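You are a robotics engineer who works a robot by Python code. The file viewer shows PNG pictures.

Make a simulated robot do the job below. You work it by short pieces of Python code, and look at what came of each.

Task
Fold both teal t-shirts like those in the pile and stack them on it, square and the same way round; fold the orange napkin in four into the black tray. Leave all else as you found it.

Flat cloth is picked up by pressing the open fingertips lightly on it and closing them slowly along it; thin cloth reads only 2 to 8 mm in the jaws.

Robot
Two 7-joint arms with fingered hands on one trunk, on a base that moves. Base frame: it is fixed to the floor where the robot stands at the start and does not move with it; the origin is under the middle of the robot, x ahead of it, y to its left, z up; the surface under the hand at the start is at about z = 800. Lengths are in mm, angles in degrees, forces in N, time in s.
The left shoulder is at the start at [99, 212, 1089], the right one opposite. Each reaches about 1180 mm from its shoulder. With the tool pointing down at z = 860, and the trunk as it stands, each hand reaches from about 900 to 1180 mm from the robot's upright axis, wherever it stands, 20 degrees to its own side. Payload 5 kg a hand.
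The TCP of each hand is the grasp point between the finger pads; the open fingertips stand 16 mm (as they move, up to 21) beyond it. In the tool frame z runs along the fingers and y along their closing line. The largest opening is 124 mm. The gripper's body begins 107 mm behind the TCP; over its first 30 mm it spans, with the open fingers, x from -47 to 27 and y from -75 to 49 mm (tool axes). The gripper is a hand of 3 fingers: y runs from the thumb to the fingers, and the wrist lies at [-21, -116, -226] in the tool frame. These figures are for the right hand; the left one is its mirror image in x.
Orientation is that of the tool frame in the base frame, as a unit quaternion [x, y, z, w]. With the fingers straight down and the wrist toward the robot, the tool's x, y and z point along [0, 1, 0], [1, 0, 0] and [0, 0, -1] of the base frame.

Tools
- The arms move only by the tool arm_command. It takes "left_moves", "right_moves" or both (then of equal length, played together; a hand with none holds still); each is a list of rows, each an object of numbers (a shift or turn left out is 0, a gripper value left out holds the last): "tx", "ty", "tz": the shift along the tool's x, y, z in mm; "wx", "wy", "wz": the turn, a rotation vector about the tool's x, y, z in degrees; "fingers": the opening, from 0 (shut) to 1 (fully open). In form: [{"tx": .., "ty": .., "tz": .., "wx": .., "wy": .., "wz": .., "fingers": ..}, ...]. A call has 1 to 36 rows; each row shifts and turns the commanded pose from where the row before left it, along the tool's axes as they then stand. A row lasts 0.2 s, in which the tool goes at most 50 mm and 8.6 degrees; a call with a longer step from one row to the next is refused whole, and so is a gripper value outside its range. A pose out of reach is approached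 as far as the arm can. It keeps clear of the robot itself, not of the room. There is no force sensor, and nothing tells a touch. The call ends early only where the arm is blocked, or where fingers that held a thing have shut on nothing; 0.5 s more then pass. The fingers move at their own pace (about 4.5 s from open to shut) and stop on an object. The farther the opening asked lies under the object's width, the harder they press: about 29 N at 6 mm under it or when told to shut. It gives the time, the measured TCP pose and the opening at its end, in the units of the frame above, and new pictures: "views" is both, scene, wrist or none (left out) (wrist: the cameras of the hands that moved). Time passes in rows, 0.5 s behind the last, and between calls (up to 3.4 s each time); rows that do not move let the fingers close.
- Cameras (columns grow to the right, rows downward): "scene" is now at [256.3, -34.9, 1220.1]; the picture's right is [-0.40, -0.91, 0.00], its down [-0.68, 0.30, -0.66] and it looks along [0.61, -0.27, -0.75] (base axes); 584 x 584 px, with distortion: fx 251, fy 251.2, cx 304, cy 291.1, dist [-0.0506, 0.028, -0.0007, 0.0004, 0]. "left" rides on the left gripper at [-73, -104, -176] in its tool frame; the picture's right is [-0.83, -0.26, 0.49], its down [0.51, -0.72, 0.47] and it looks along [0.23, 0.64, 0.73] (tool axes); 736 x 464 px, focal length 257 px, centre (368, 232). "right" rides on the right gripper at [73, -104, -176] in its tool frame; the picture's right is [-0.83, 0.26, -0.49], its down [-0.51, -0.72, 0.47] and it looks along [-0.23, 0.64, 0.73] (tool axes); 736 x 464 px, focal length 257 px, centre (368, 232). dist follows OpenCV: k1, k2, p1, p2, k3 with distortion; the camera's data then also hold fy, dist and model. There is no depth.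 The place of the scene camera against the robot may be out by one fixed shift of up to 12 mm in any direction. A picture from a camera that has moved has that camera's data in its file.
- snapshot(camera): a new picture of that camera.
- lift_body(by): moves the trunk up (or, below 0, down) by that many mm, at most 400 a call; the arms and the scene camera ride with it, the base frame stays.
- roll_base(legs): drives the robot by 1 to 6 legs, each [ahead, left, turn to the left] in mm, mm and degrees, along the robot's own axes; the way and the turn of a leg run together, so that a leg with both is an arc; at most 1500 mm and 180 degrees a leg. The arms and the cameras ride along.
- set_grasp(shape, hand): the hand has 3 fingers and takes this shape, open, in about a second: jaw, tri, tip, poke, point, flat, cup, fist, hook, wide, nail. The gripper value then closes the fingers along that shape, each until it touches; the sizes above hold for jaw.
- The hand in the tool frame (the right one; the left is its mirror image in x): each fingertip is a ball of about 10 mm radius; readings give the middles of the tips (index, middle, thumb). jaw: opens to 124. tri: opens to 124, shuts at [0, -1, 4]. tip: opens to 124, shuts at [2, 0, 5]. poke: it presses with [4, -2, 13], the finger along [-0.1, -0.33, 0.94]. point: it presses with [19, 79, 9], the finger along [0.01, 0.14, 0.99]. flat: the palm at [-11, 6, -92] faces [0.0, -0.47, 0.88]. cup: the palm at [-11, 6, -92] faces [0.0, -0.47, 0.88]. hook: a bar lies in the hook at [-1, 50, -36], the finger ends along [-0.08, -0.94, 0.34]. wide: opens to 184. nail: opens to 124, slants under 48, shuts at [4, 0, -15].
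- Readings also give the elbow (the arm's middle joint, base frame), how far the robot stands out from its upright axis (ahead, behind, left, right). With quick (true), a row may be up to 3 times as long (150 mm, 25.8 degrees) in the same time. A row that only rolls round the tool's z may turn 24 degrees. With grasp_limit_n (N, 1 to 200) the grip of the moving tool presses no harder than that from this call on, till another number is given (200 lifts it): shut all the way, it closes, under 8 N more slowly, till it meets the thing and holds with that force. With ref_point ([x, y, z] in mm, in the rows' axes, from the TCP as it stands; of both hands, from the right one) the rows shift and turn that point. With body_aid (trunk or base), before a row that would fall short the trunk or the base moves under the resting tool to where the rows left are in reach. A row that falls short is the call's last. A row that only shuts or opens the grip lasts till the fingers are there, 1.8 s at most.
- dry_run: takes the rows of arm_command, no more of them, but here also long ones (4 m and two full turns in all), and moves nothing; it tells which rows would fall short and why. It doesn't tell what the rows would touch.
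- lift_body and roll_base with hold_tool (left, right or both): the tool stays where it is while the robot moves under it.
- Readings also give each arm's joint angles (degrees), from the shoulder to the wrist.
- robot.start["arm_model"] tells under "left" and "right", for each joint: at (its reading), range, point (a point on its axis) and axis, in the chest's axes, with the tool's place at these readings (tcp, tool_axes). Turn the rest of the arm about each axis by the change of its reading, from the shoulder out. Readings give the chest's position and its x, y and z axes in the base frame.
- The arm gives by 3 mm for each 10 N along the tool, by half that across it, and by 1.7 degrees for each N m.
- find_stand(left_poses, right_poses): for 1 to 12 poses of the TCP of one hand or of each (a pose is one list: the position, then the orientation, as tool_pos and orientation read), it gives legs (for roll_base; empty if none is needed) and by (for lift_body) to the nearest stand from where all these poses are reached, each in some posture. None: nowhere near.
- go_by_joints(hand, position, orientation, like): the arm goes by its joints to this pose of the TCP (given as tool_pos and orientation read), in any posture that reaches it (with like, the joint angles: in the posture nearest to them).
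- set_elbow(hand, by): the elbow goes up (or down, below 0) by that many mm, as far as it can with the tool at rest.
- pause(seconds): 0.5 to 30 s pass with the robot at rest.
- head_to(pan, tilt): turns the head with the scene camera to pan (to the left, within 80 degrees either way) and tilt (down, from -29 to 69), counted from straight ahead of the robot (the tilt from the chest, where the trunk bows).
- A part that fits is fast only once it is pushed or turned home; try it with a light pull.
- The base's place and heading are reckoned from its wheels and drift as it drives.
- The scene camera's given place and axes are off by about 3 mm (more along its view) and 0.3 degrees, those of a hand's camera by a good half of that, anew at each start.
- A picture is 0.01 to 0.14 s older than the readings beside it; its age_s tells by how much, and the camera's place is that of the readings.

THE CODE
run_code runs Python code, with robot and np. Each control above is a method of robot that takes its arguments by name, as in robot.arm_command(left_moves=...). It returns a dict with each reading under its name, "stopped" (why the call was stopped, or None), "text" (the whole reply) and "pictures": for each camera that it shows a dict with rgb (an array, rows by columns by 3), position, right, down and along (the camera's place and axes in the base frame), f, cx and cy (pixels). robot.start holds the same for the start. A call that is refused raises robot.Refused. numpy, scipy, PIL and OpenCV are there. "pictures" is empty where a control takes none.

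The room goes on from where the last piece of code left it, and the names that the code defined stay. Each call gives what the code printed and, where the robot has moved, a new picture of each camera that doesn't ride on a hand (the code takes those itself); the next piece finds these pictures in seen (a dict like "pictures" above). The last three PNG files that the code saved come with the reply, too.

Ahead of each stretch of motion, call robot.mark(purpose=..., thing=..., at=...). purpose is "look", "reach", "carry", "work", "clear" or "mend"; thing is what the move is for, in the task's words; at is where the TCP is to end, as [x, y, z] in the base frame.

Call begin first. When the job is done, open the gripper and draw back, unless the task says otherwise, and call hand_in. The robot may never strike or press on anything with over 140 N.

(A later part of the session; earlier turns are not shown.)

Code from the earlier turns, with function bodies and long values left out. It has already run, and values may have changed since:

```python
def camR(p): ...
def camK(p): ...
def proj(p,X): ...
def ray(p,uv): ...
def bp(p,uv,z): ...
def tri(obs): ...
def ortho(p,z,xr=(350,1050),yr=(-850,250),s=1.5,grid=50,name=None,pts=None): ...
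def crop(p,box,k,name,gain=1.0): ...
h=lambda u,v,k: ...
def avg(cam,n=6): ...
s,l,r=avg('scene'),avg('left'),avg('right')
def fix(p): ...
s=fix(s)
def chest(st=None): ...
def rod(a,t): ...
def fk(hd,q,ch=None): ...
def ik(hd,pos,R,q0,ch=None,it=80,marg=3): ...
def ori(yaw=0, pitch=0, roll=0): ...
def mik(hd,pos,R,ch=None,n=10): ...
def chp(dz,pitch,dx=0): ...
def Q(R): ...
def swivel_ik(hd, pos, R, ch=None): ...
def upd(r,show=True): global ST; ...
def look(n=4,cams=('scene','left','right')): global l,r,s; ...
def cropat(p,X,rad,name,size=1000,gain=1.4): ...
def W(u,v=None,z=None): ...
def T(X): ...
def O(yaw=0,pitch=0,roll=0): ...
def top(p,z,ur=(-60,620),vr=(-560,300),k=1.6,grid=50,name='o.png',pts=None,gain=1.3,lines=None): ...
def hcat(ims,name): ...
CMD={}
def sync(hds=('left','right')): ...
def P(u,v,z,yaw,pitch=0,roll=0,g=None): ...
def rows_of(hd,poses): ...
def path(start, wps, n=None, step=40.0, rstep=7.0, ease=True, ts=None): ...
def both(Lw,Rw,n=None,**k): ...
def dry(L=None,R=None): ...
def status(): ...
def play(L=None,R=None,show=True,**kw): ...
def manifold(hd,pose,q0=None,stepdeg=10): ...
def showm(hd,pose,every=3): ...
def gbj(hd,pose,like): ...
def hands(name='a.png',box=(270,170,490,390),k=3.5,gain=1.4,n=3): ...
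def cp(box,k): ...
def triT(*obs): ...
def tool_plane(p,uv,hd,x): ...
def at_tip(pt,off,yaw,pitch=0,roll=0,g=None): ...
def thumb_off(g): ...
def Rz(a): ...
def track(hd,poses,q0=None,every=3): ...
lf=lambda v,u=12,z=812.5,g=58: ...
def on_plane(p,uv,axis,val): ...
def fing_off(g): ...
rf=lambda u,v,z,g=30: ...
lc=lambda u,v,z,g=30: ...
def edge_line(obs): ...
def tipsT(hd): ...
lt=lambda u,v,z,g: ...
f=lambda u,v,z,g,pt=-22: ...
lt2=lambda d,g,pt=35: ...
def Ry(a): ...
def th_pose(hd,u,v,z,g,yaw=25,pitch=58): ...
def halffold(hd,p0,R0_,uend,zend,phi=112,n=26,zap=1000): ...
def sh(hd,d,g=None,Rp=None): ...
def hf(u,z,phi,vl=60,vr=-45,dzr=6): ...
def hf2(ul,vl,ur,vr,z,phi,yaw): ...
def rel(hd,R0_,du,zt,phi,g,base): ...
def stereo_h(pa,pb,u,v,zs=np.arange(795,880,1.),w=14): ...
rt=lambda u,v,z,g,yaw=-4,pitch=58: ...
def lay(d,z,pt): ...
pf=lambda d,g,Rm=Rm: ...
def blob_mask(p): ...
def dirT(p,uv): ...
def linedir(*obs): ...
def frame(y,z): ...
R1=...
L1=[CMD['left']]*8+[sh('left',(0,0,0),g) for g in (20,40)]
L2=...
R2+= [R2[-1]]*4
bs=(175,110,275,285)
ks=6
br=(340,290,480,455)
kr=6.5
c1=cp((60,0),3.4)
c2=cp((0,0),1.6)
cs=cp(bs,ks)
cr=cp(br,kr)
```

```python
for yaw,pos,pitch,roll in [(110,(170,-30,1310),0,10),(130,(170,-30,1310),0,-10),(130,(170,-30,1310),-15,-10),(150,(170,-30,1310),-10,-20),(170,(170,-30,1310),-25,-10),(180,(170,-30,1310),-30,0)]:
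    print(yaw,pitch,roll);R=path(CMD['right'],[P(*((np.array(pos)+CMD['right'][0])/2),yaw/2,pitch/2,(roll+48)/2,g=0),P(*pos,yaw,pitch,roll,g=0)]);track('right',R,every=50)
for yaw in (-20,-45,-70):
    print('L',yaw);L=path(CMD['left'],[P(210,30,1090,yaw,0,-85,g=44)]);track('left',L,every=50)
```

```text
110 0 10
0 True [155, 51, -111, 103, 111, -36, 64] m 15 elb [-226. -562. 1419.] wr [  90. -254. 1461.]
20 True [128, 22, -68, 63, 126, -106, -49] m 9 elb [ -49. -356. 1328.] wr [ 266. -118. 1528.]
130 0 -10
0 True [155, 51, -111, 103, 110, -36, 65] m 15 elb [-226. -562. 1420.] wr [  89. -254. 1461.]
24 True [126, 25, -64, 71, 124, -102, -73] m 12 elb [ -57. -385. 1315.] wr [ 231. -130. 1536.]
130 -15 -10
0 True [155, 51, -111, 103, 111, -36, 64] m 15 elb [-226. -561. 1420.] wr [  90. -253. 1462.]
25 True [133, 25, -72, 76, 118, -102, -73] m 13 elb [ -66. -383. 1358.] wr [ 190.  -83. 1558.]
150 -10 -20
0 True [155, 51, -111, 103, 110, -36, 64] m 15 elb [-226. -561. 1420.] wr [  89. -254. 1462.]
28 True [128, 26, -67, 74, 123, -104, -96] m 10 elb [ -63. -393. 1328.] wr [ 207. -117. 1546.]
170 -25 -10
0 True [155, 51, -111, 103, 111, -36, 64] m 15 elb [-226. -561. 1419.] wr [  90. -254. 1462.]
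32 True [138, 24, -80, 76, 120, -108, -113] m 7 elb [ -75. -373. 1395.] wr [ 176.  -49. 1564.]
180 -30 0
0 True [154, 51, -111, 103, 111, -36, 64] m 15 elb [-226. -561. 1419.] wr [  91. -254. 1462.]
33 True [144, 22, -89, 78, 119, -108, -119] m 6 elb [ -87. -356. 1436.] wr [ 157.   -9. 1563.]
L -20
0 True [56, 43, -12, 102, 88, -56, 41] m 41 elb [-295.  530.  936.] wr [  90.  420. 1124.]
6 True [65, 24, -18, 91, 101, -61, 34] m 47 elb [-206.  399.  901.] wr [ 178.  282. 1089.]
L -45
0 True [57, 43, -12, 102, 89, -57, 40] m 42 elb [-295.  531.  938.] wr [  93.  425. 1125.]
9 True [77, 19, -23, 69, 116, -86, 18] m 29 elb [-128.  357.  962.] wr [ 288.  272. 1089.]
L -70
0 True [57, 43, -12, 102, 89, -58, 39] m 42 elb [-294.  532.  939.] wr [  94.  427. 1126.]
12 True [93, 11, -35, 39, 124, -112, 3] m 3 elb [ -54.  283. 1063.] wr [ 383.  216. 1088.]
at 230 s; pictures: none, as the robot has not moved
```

```python
pos=np.array([170,-30,1315.])
R=path(CMD['right'],[P(*((pos+CMD['right'][0])/2),65,-3,19,g=0),P(*pos,130,-5,-10,g=0)],n=24)
L=path(CMD['left'],[P(215,185,1075,-18,0,-78,g=50)],n=24)
dry(L,R)
robot.mark(purpose='reach',thing='free hem corner of the second teal t-shirt (turning it to the left hand)',at=W([210,40,1090]).round().tolist())
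play(L,R,grasp_limit_n=22)
robot.pause(seconds=1.0)
look(4)
crop(s,(60,0,340,320),3.4,'a.png',1.4)
crop(l,(0,0,736,464),1.6,'b.png',1.4)
crop(r,(0,0,736,464),1.6,'c.png',1.7)
```

```text
left_moves 24 max 1.9 1.0
right_moves 24 max 2.3 6.4
every row is in reach
left fingertips at the last pose, as now bent (base frame): [[666.0, 11.0, 1083.0], [668.0, 15.0, 1060.0], [603.0, 40.0, 1076.0]]
right fingertips at the last pose, as now bent (base frame): [[565.0, -177.0, 1308.0], [584.0, -165.0, 1315.0], [581.0, -184.0, 1315.0]]
t 234.8
  left [ 215.6  184.1 1076.1] err [ 0.6 -0.9  1.1] [ 0.1  0.2 -0.2] gap 49.0 tips [[-7.6, 33.8, 5.4], [16.2, 34.2, 5.5], [-0.5, -36.6, 4.2]] q [64.0, 34.0, -12.0, 86.0, 107.0, -70.0, 26.0] elb [-232.  474.  932.]
  right [ 169.8  -29.9 1315.5] err [-0.2  0.1  0.5] [-0.   0.3  0.3] gap 2.7 tips [[7.9, 8.5, 4.0], [-16.4, 9.2, 2.9], [-2.7, -5.0, 1.0]] q [136.0, 26.0, -79.0, 71.0, 131.0, -97.0, -77.0] elb [ -76. -394. 1375.]
at 238 s; pictures: scene, a.png, b.png, c.png
```

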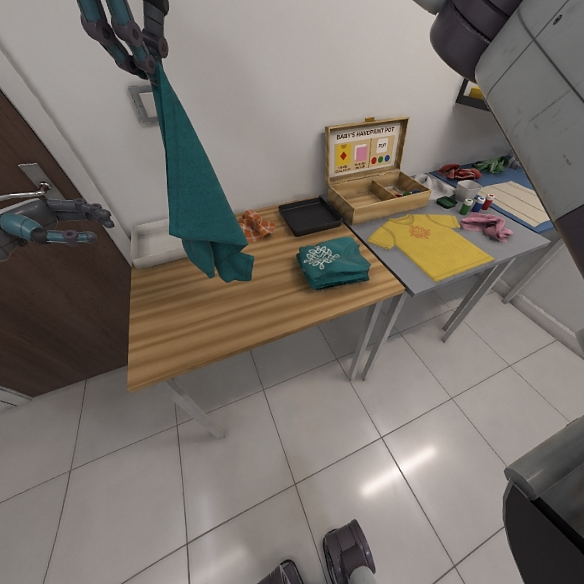

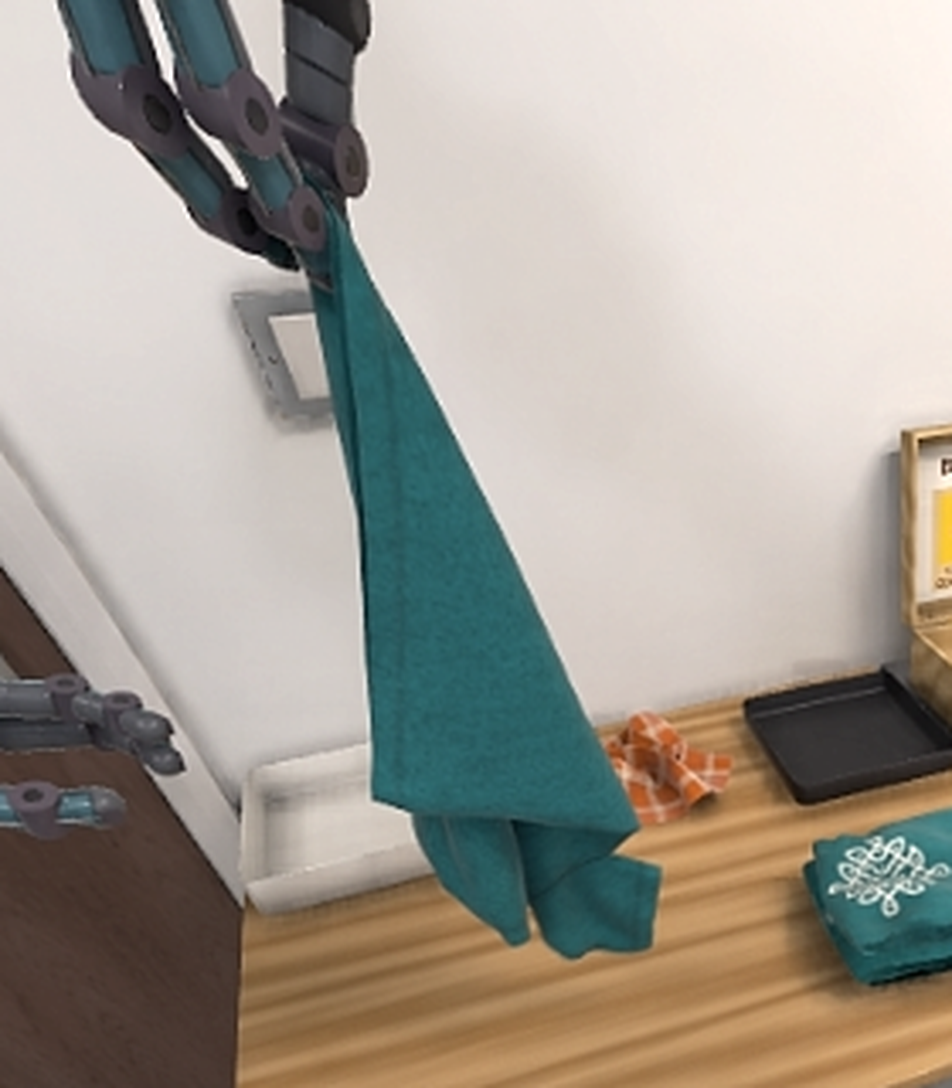

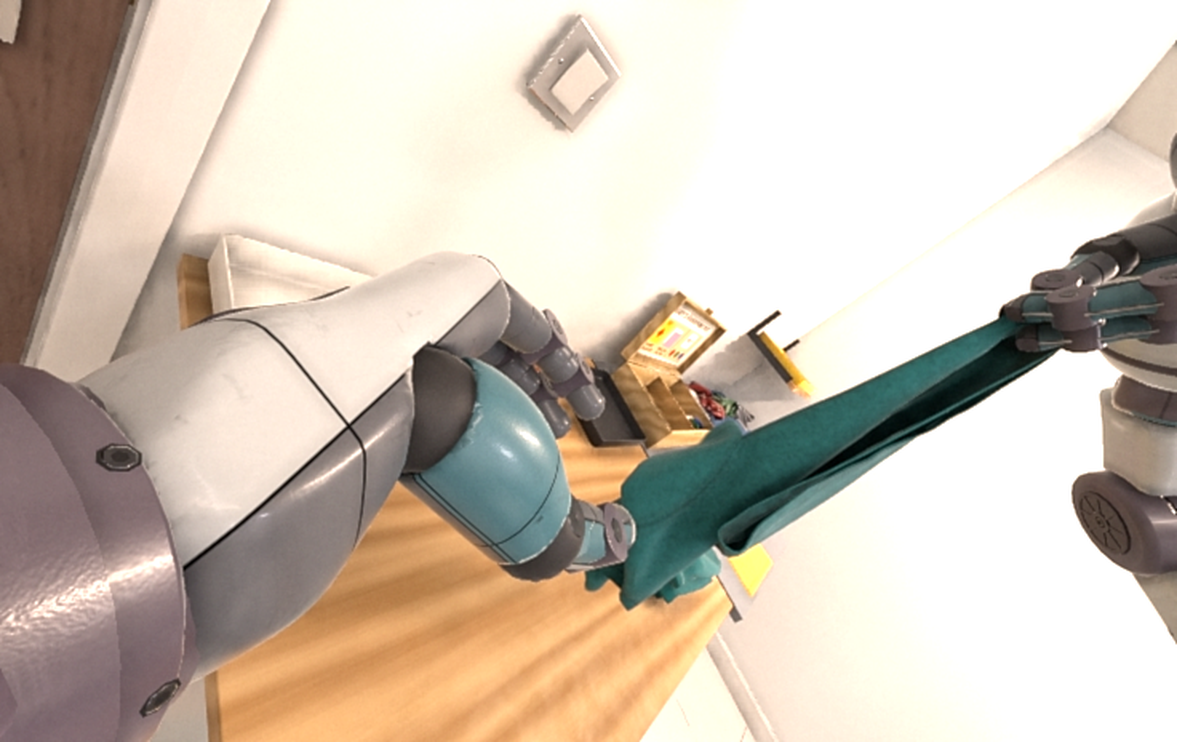

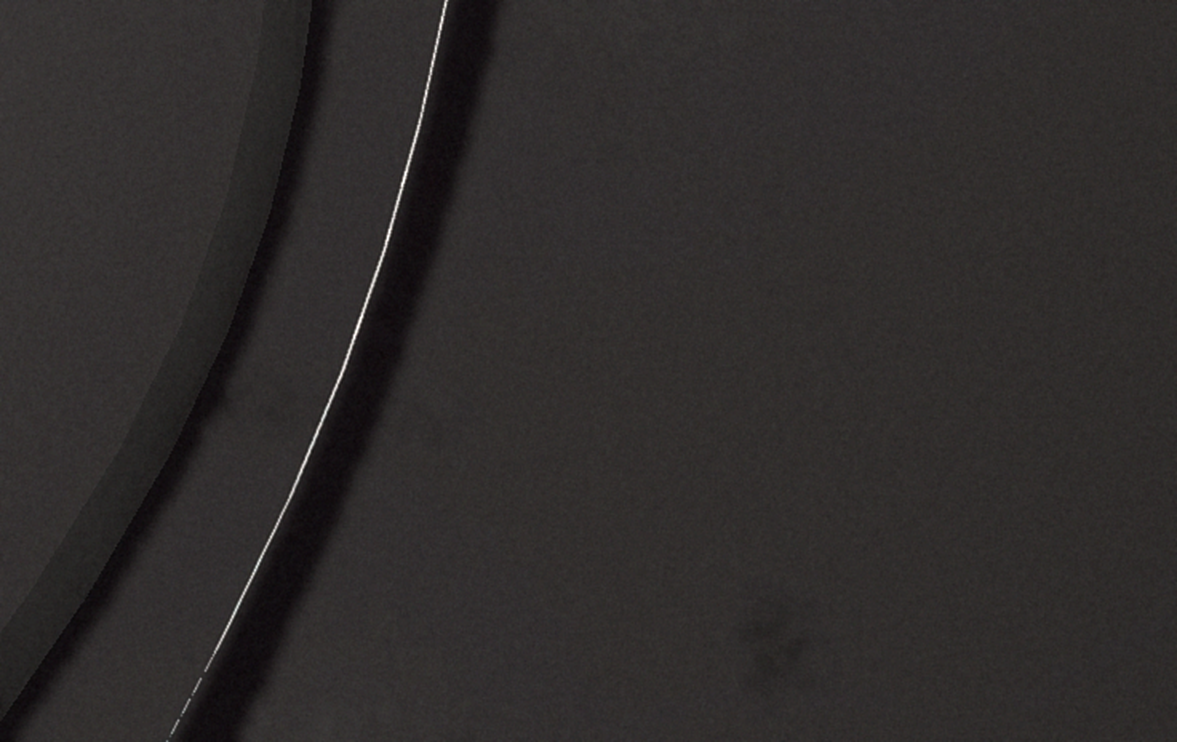

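```python
print(triT((s,c1(374,798)),(l,c2(730,552))))
print('hem',linedir((s,c1(374,798),c1(368,600)),(l,c2(740,550),c2(850,470))))
print('fold tip',on_plane(s,c1(637,830),0,130))
bl=(410,250,560,380);kl=7;crop(l,bl,kl,'b.png',1.7)
bs=(150,180,270,290);ks=8;crop(s,bs,ks,'a.png',1.7)
print(T(l['position']))
```

```text
(array([ 136.1,   48.4, 1067.8]), [0.9, 1.6])
hem (array([ 0.11, -0.33,  0.94]), array([1.02, 0.98]))
fold tip [ 130.  -100.2 1003.3]
[ 165.51623655  365.30976642 1184.1       ]
at 238 s; pictures: b.png, a.png
```

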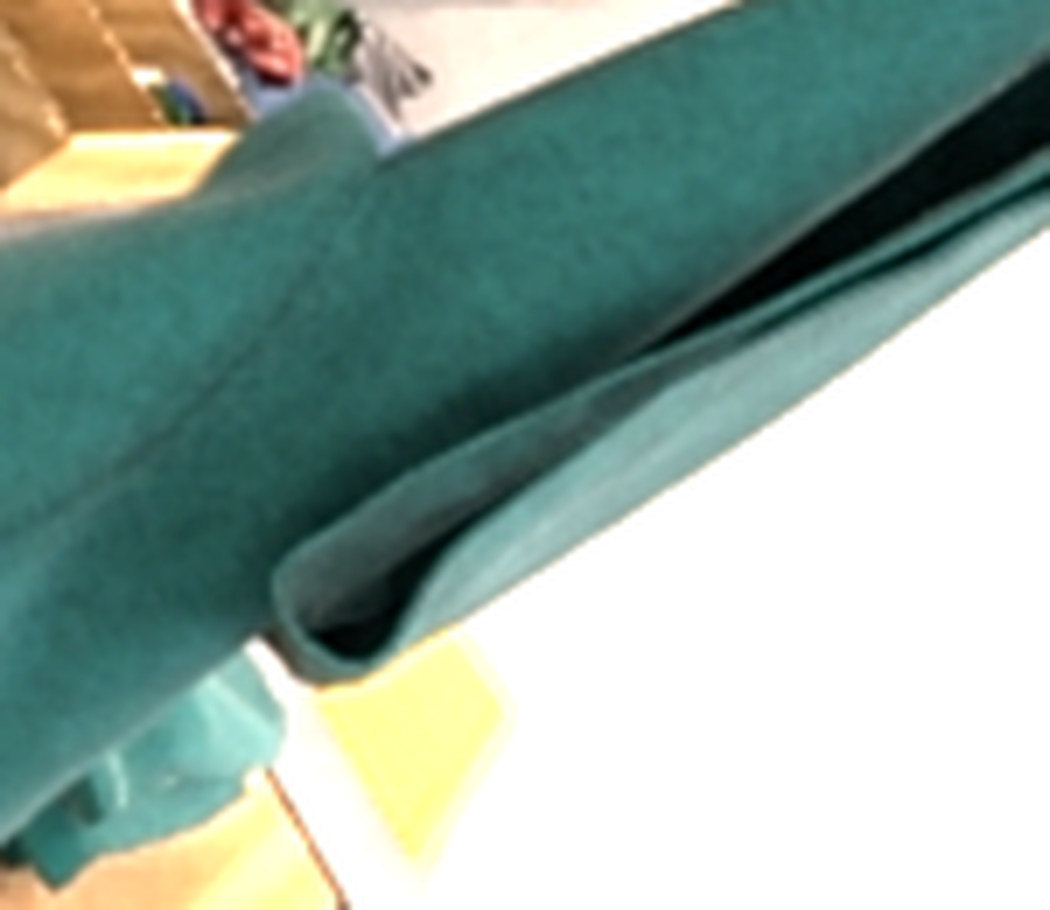

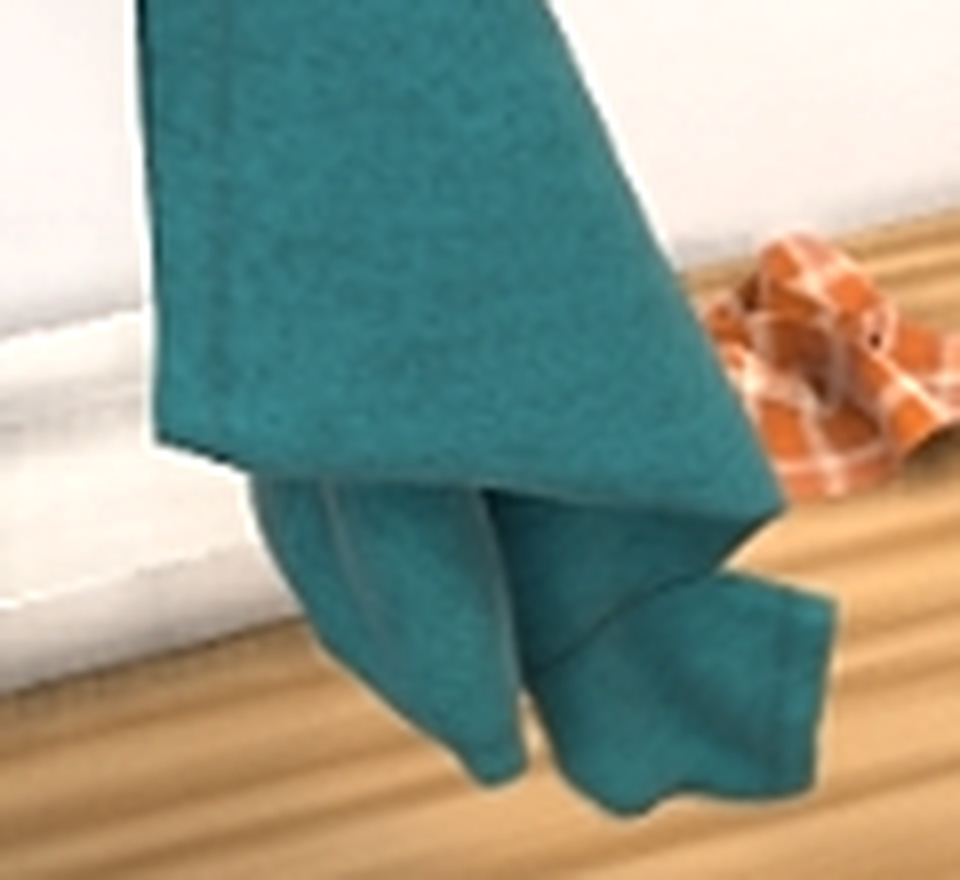

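```python
Gl=np.array([138,25,1074.]);Rl=ori(-8,0,-80);print(Rl.round(2))
L=path(CMD['left'],[(Gl-Rl[:,2]*65,Rl,50),(Gl,Rl,50)],n=9)
dry(L)
play(L[:7],None);hands('b.png',box=(300,170,520,390));
crop(fix(avg('scene',2)),(100,160,250,290),7,'a.png',1.6)
```

```text
[[ 0.02  0.99 -0.14]
 [ 0.17 -0.14 -0.98]
 [-0.98  0.   -0.17]]
left_moves 9 max 25.3 2.1
every row is in reach
left fingertips at the last pose, as now bent (base frame): [[580.0, -137.0, 1082.0], [581.0, -133.0, 1059.0], [512.0, -120.0, 1075.0]]
t 240.5
  left [ 140.7   55.8 1083. ] err [ 0.1 -1.   1.4] [-0.1  0.3 -0.1] gap 49.0 tips [[-7.6, 33.8, 5.4], [16.2, 34.2, 5.5], [-0.5, -36.6, 4.2]] q [54.0, 34.0, -17.0, 112.0, 87.0, -50.0, 50.0] elb [-289.  470.  887.]
  right [ 169.7  -30.1 1315.4] err [-0.3 -0.1  0.4] [-0.1  0.1  0. ] gap 2.7 tips [[7.9, 8.5, 4.0], [-16.4, 9.2, 2.9], [-2.7, -5.0, 1.0]] q [136.0, 27.0, -79.0, 72.0, 131.0, -97.0, -77.0] elb [ -77. -394. 1376.]
at 241 s; pictures: scene, b.png, a.png
```

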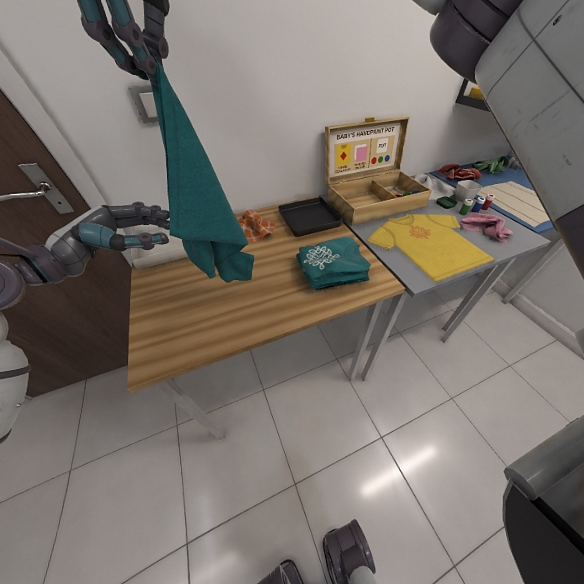

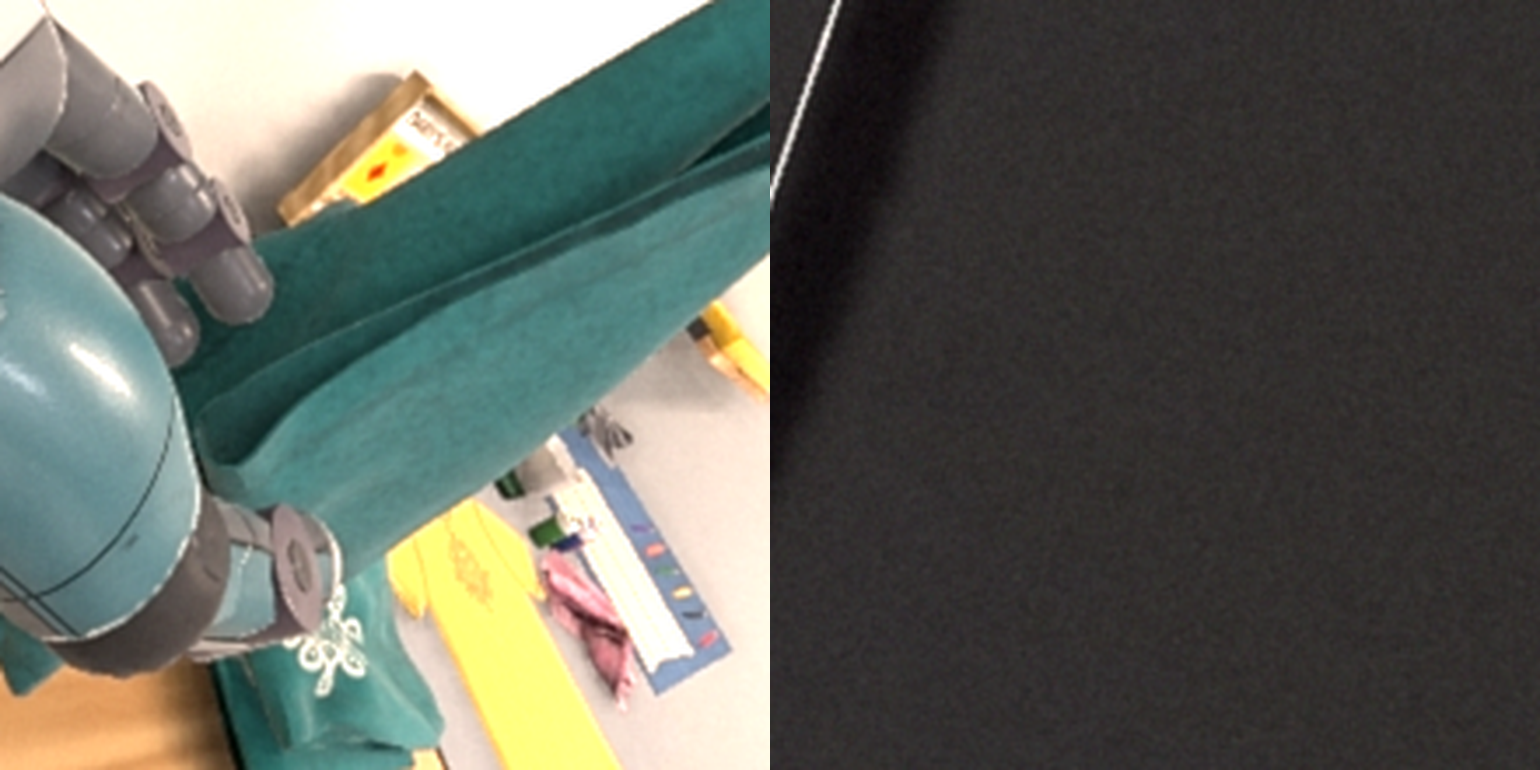

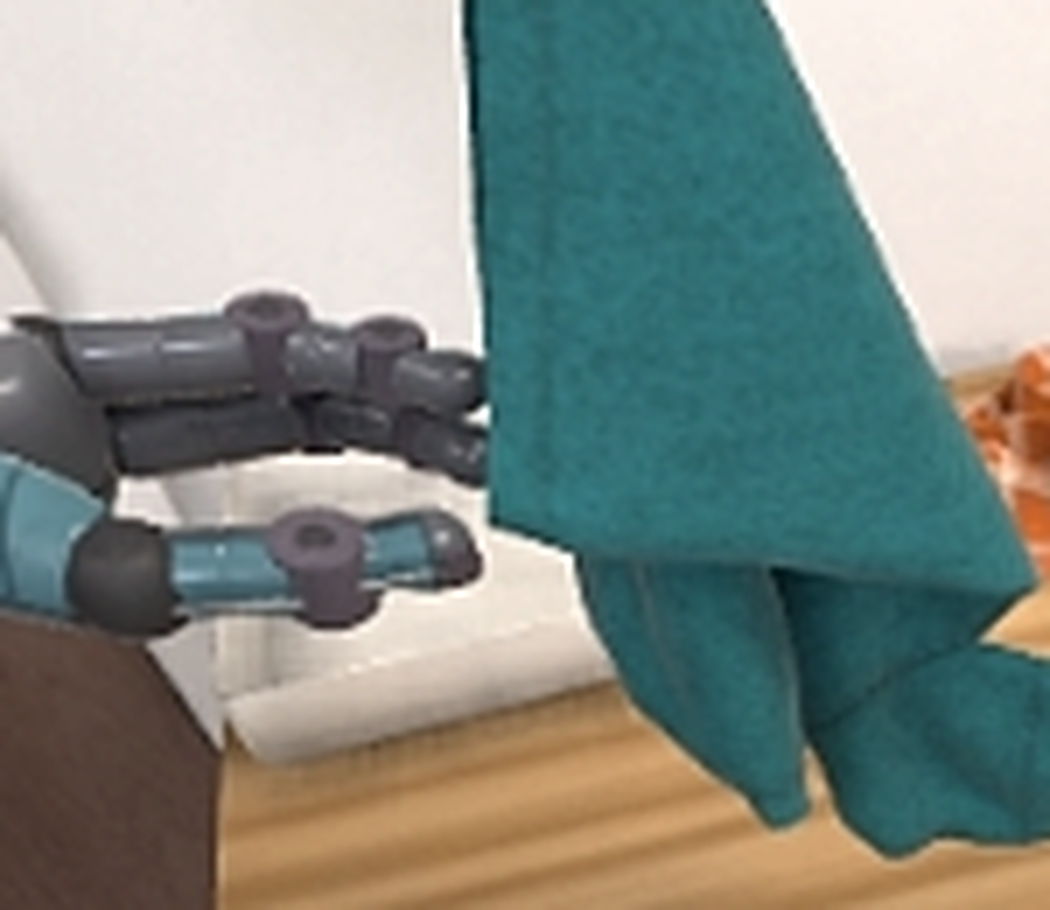

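```python
Gl=np.array([139,26,1072.])
L=path(CMD['left'],[(Gl,Rl,50)],n=3)+[(Gl,Rl,g) for g in (38,26,14,6,0,0,0)]
play(L,None,grasp_limit_n=22)
look(3)
crop(l,(300,170,520,390),4,'b.png',1.6)
crop(s,(100,160,250,290),7,'a.png',1.6)
```

```text
t 245.0
  left [ 139.2   25.5 1073. ] err [ 0.2 -0.5  1. ] [-0.1  0.3 -0.1] gap 6.5 tips [[-7.7, 11.6, 3.7], [14.5, 7.4, 2.8], [-1.1, -5.9, 1.0]] q [54.0, 32.0, -19.0, 112.0, 83.0, -48.0, 52.0] elb [-283.  455.  879.]
  right [ 169.6  -30.1 1315.3] err [-0.4 -0.1  0.3] [-0.1  0.1  0. ] gap 2.7 tips [[7.9, 8.5, 4.0], [-16.4, 9.2, 2.9], [-2.7, -5.0, 1.0]] q [136.0, 27.0, -79.0, 72.0, 131.0, -97.0, -77.0] elb [ -77. -395. 1376.]
at 245 s; pictures: scene, b.png, a.png
```

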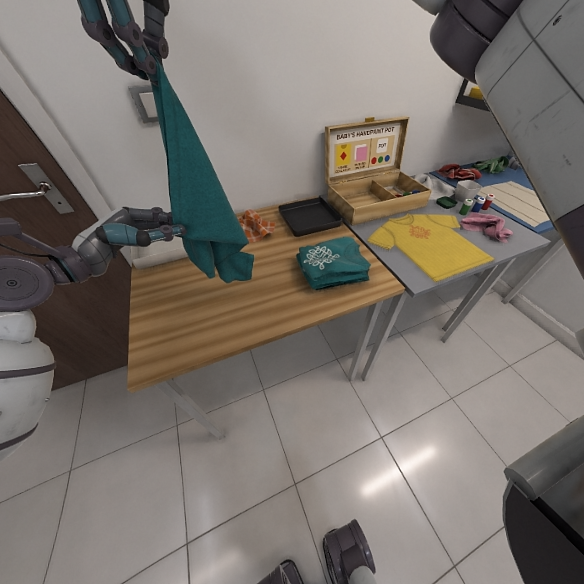

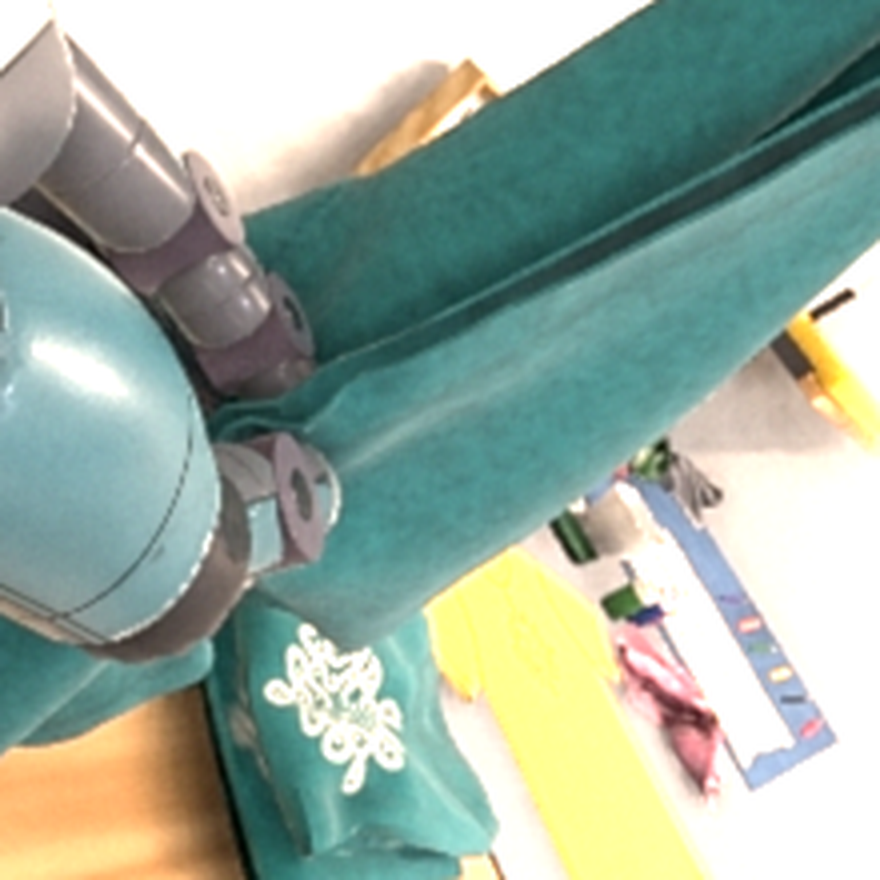

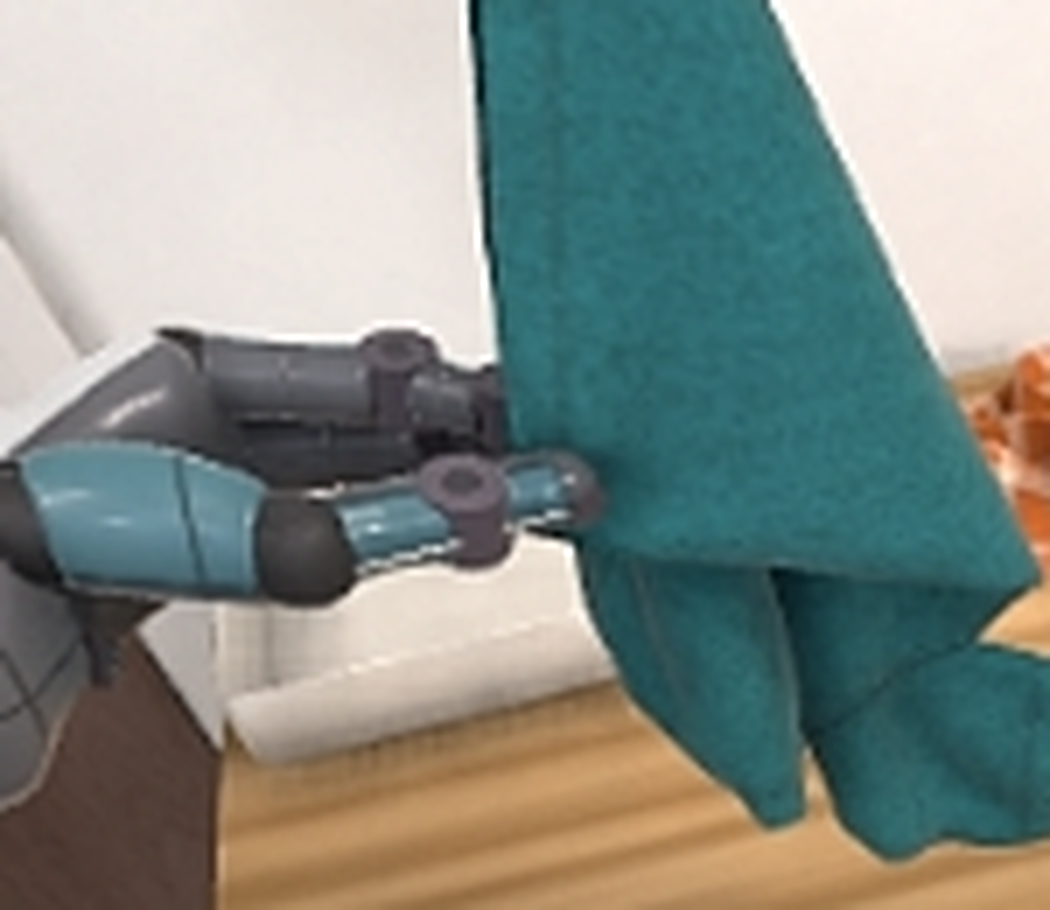

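```python
Lw=[P(215,100,1185,-4,0,-55,g=0),P(300,138,1255,0,10,-28,g=0)]
Rw=[P(225,-75,1300,65,2,10,g=0),P(300,-124,1255,0,10,28,g=0)]
L=path(CMD['left'],Lw,n=24,ts=[0,1,2]);R=path(CMD['right'],Rw,n=24,ts=[0,1,2])
print([int(np.linalg.norm(a[0]-b[0])) for a,b in zip(L,R)])
dry(L,R)
robot.mark(purpose='work',thing='second teal t-shirt: spread it by the hem',at=W([300,138,1255]).round().tolist())
play(L,R,grasp_limit_n=22)
look(4)
crop(s,(30,0,330,320),3.3,'a.png',1.4)
crop(l,(0,0,736,464),1.5,'b.png',1.4)
crop(r,(0,0,736,464),1.5,'c.png',1.7)
```

```text
[247, 240, 232, 225, 219, 215, 211, 209, 207, 207, 208, 209, 211, 214, 217, 221, 225, 230, 236, 241, 247, 253, 259, 262]
left_moves 24 max 15.2 2.6
right_moves 24 max 9.9 6.1
every row is in reach
left fingertips at the last pose, as now bent (base frame): [[730.0, -34.0, 1258.0], [729.0, -13.0, 1248.0], [713.0, -25.0, 1254.0]]
right fingertips at the last pose, as now bent (base frame): [[706.0, -275.0, 1257.0], [707.0, -297.0, 1247.0], [693.0, -286.0, 1252.0]]
t 250.3
  left [ 300.6  136.9 1255.6] err [ 0.6 -1.1  0.6] [-0.   0.1  0. ] gap 6.5 tips [[-7.7, 11.6, 3.7], [15.1, 8.4, 1.5], [-0.7, -5.1, 1.2]] q [100.0, 36.0, -37.0, 94.0, 60.0, -80.0, 48.0] elb [-108.  474. 1135.]
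  right [ 299.4 -123.9 1255.4] err [-0.6  0.1  0.4] [ 0.  -0.1 -0. ] gap 1.9 tips [[8.0, 8.9, 4.5], [-16.2, 7.2, 3.5], [-2.3, -5.7, 1.1]] q [149.0, 46.0, -112.0, 95.0, 90.0, -39.0, 62.0] elb [-187. -534. 1406.]
at 252 s; pictures: scene, a.png, b.png, c.png
```

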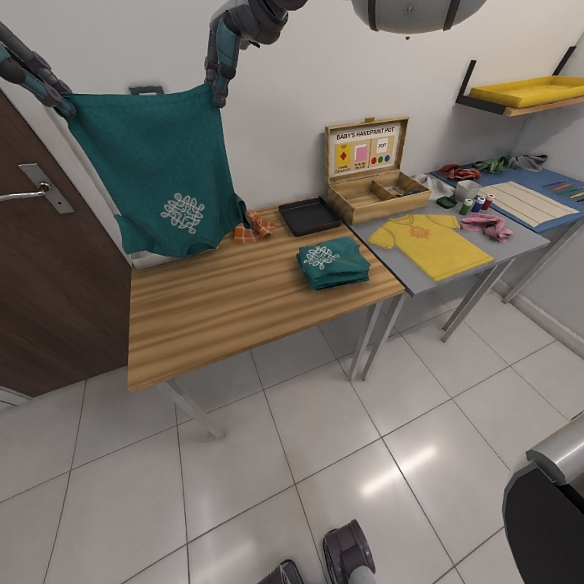

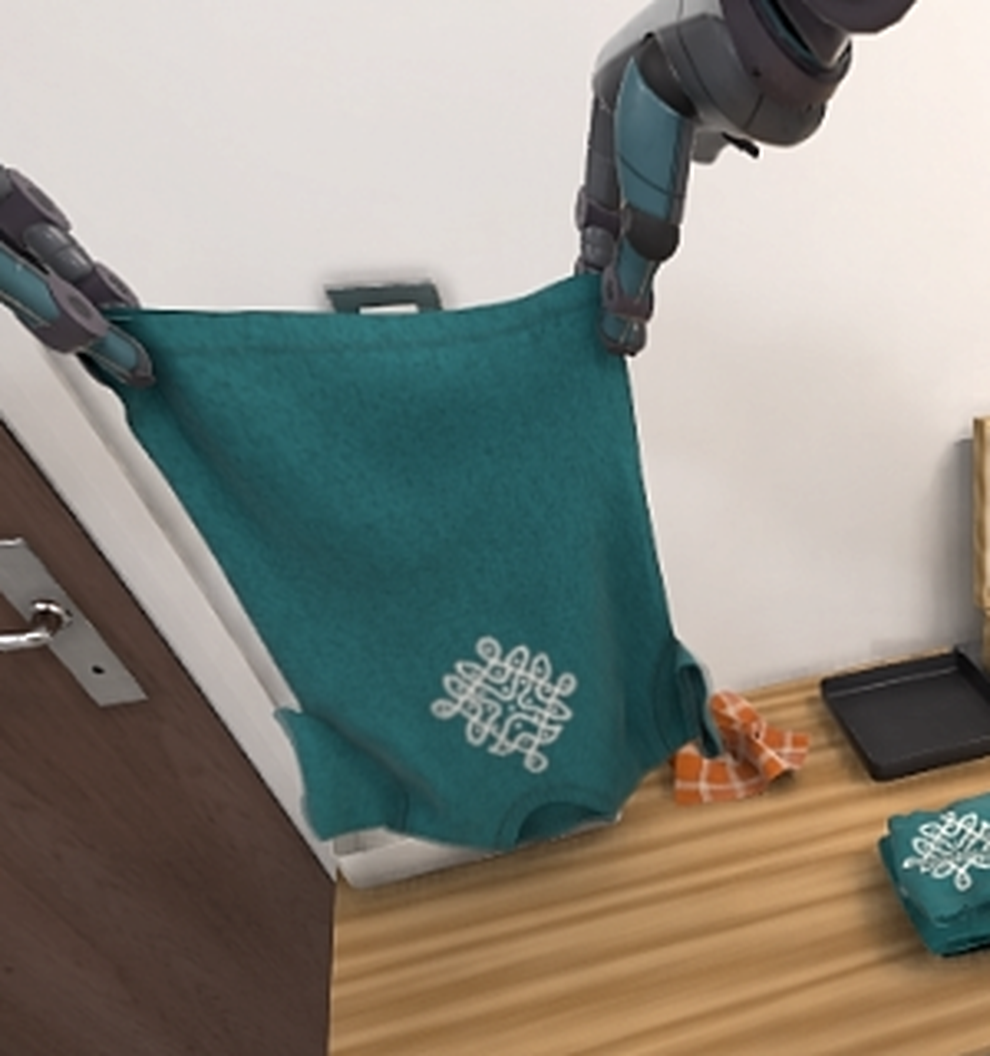

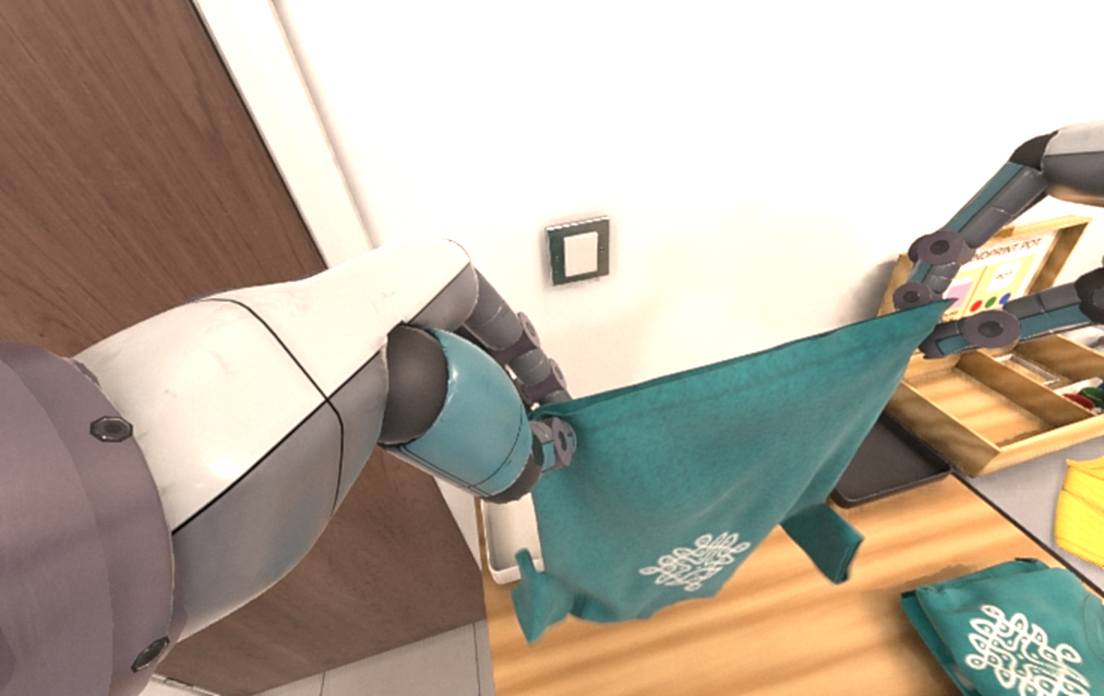

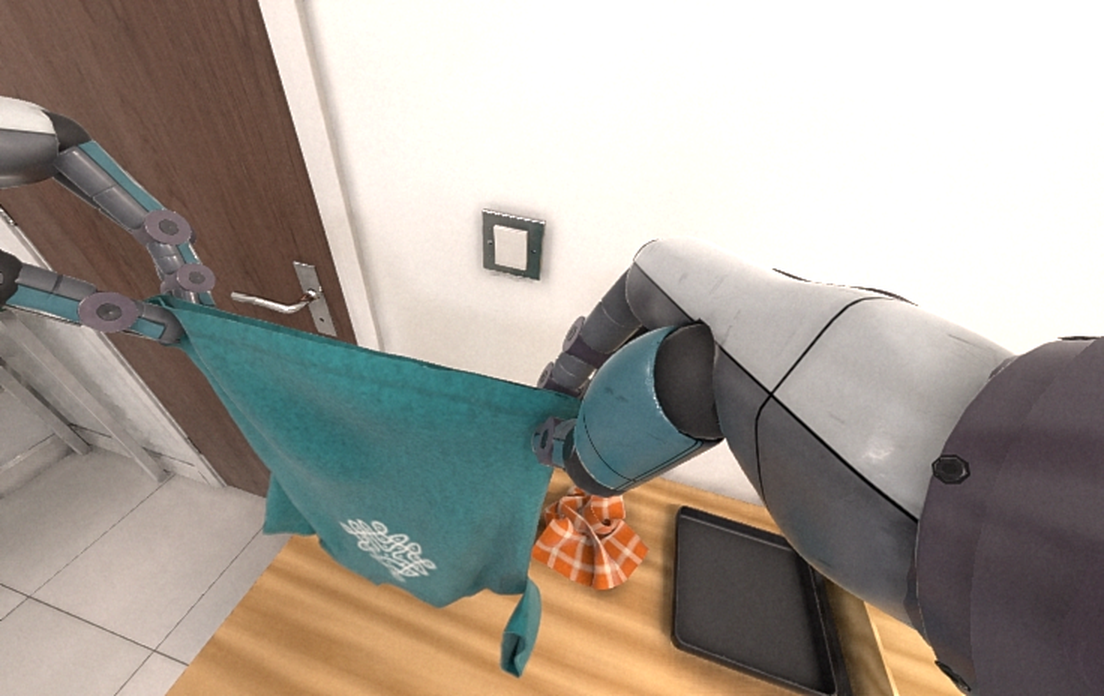

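```python
bs=(100,180,270,275);ks=6.5;crop(s,bs,ks,'a.png',1.6)
bl=(330,320,590,440);kl=4.3;crop(l,bl,kl,'b.png',1.5)
br=(160,300,390,460);kr=4.8;crop(r,br,kr,'c.png',1.9)
```

```text
at 252 s; pictures: a.png, b.png, c.png
```

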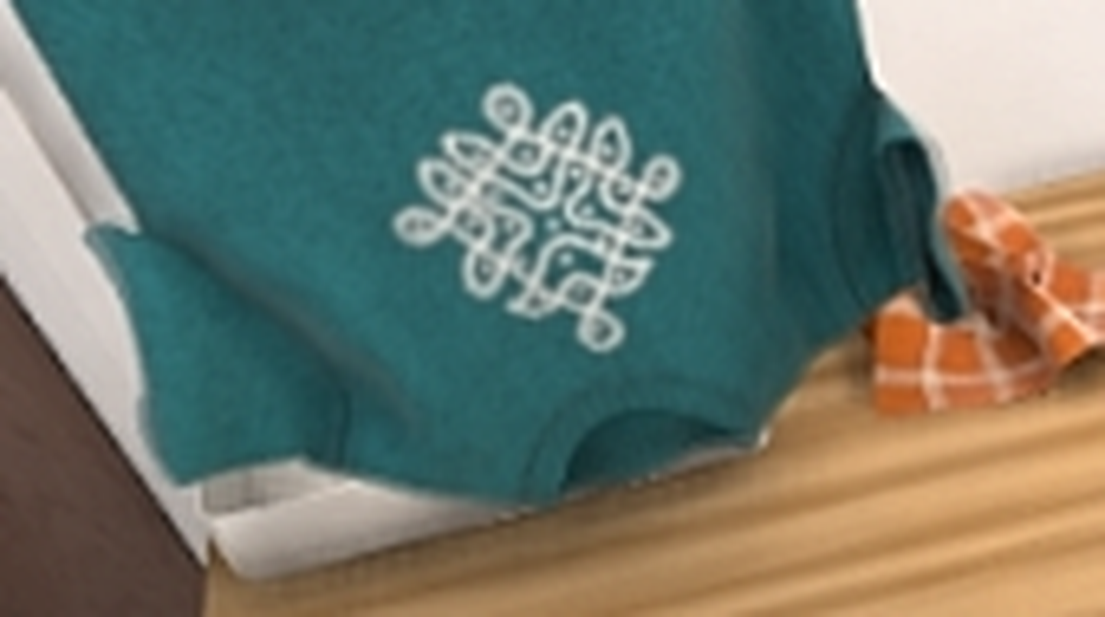

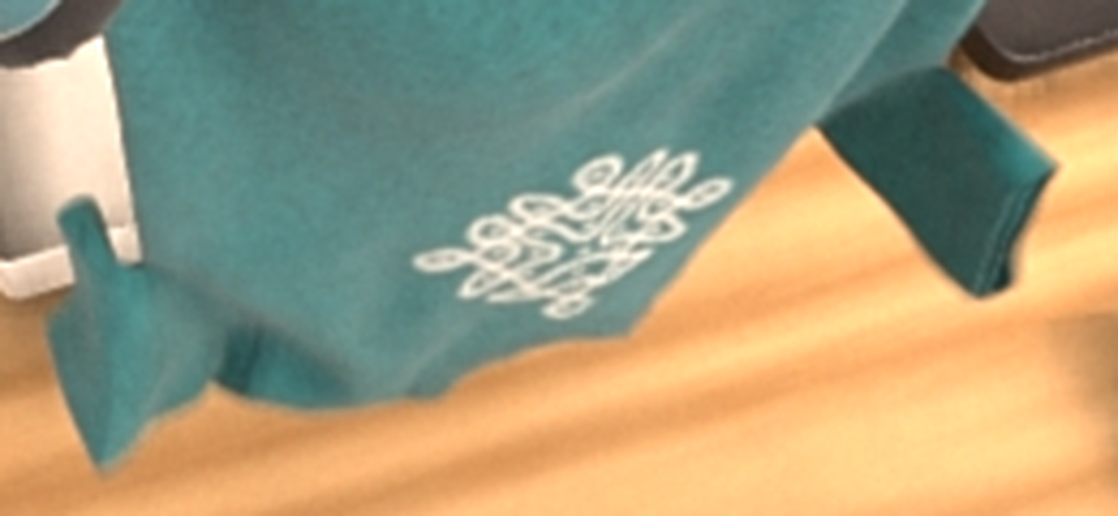

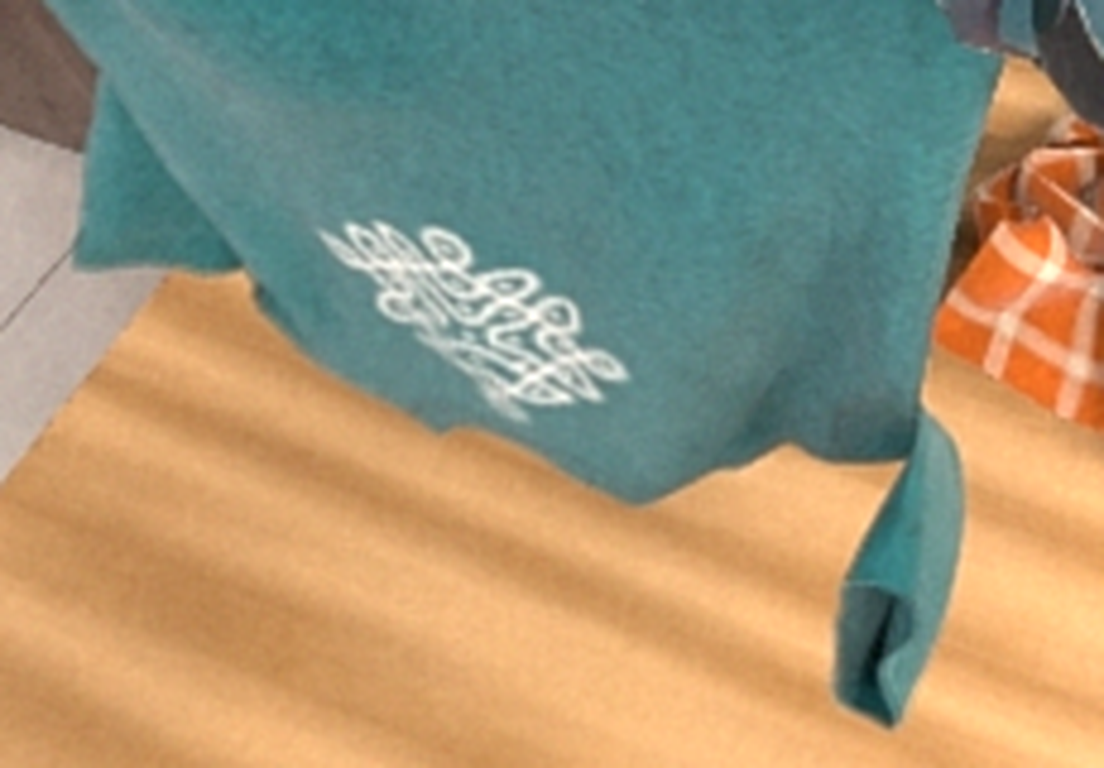

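```python
cs=cp(bs,ks);cl=cp(bl,kl);cr=cp(br,kr)
print('Rcuff top',triT((s,cs(895,140)),(l,cl(1052,168)),(r,cr(868,582))))
print('Rcuff bot',triT((s,cs(950,320)),(l,cl(985,296)),(r,cr(890,726))))
print('Rarmpit',triT((s,cs(878,88)),(l,cl(945,66)),(r,cr(920,405))))
print('Lcuff top',triT((s,cs(90,228)),(l,cl(75,202))))
print('Lcuff bot',triT((s,cs(178,485)),(l,cl(103,470)),(r,cr(76,266))))
print('Larmpit',triT((s,cs(138,232)),(l,cl(142,262))))
print('collar L',triT((s,cs(555,503)),(l,cl(440,395)),(r,cr(440,432))))
print('collar R',triT((s,cs(760,440)),(l,cl(630,335)),(r,cr(640,503))))
print('Lshoulder',triT((s,cs(305,458)),(l,cl(212,382)),(r,cr(250,285))))
```

```text
Rcuff top (array([ 258. , -119.3, 1047.7]), [1.8, 3.4, 0.3])
Rcuff bot (array([ 249.7, -127.4,  964.1]), [1.9, 1.0, 3.5])
Rarmpit (array([ 298.9, -119.6, 1047. ]), [0.3, 1.8, 2.0])
Lcuff top (array([ 342.7,  179.3, 1035.1]), [1.3, 2.1])
Lcuff bot (array([291.8, 190.1, 949.2]), [0.4, 1.3, 1.4])
Larmpit (array([ 315.7,  159.5, 1042.4]), [0.4, 0.6])
collar L (array([293.9,  58.8, 893.6]), [1.0, 2.1, 2.0])
collar R (array([292. , -27.2, 899.1]), [1.7, 1.9, 3.1])
Lshoulder (array([311.3, 144.6, 931.5]), [2.0, 0.6, 2.4])
at 252 s; pictures: none, as the robot has not moved
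```

```python
def hem2(u,vc,z,pitch,roll=26,w=264,yaw=0,dz=0):
    e=np.array([-np.sin(np.radians(yaw)),np.cos(np.radians(yaw)),0])*w/2
    return P(u+e[0],vc+e[1],z+dz/2,yaw,pitch,-roll,g=0),P(u-e[0],vc-e[1],z-dz/2,yaw,pitch,roll,g=0)
def hempath(wps,n,**k):
    ts=np.concatenate([[0],np.cumsum(np.linalg.norm(np.diff(np.array([(CMD['left'][0]+CMD['right'][0])/2]+[(a[0]+b[0])/2 for a,b in wps]),axis=0),axis=1))])
    return path(CMD['left'],[a for a,b in wps],n=n,ts=ts,**k),path(CMD['right'],[b for a,b in wps],n=n,ts=ts,**k)
L,R=hempath([hem2(365,-28,1215,12),hem2(384,-38,1180,12),hem2(372,-40,1155,13),hem2(340,-38,1134,15),hem2(300,-28,1113,17)],16)
dry(L,R)
robot.mark(purpose='carry',thing='second teal t-shirt: lay it face down on the table',at=W([-18,138,815]).round().tolist())
play(L,R,grasp_limit_n=22)
look(4)
crop(s,(90,160,290,310),5.5,'a.png',1.5)
crop(l,(300,240,640,464),3.3,'b.png',1.4)
crop(r,(120,240,460,464),3.3,'c.png',1.8)
```

```text
left_moves 16 max 17.0 0.8
right_moves 16 max 17.1 0.8
every row is in reach
left fingertips at the last pose, as now bent (base frame): [[727.0, -68.0, 1117.0], [727.0, -46.0, 1108.0], [711.0, -59.0, 1112.0]]
right fingertips at the last pose, as now bent (base frame): [[704.0, -311.0, 1115.0], [703.0, -334.0, 1106.0], [689.0, -321.0, 1110.0]]
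t 256.0
  left [ 300.7  102.6 1113.9] err [ 0.7 -1.4  0.9] [-0.1  0.1 -0.1] gap 6.5 tips [[-7.7, 11.6, 3.7], [15.1, 8.4, 1.5], [-0.7, -5.1, 1.2]] q [86.0, 38.0, -41.0, 103.0, 46.0, -66.0, 52.0] elb [-148.  486. 1049.]
  right [ 299.1 -160.2 1112.4] err [-0.9 -0.2 -0.6] [0.2 0.2 0.3] gap 1.9 tips [[9.8, 8.1, 4.3], [-16.2, 7.2, 3.5], [-0.8, -5.5, 0.7]] q [139.0, 52.0, -114.0, 102.0, 60.0, -29.0, 78.0] elb [-194. -571. 1331.]
at 257 s; pictures: scene, a.png, b.png, c.png
```

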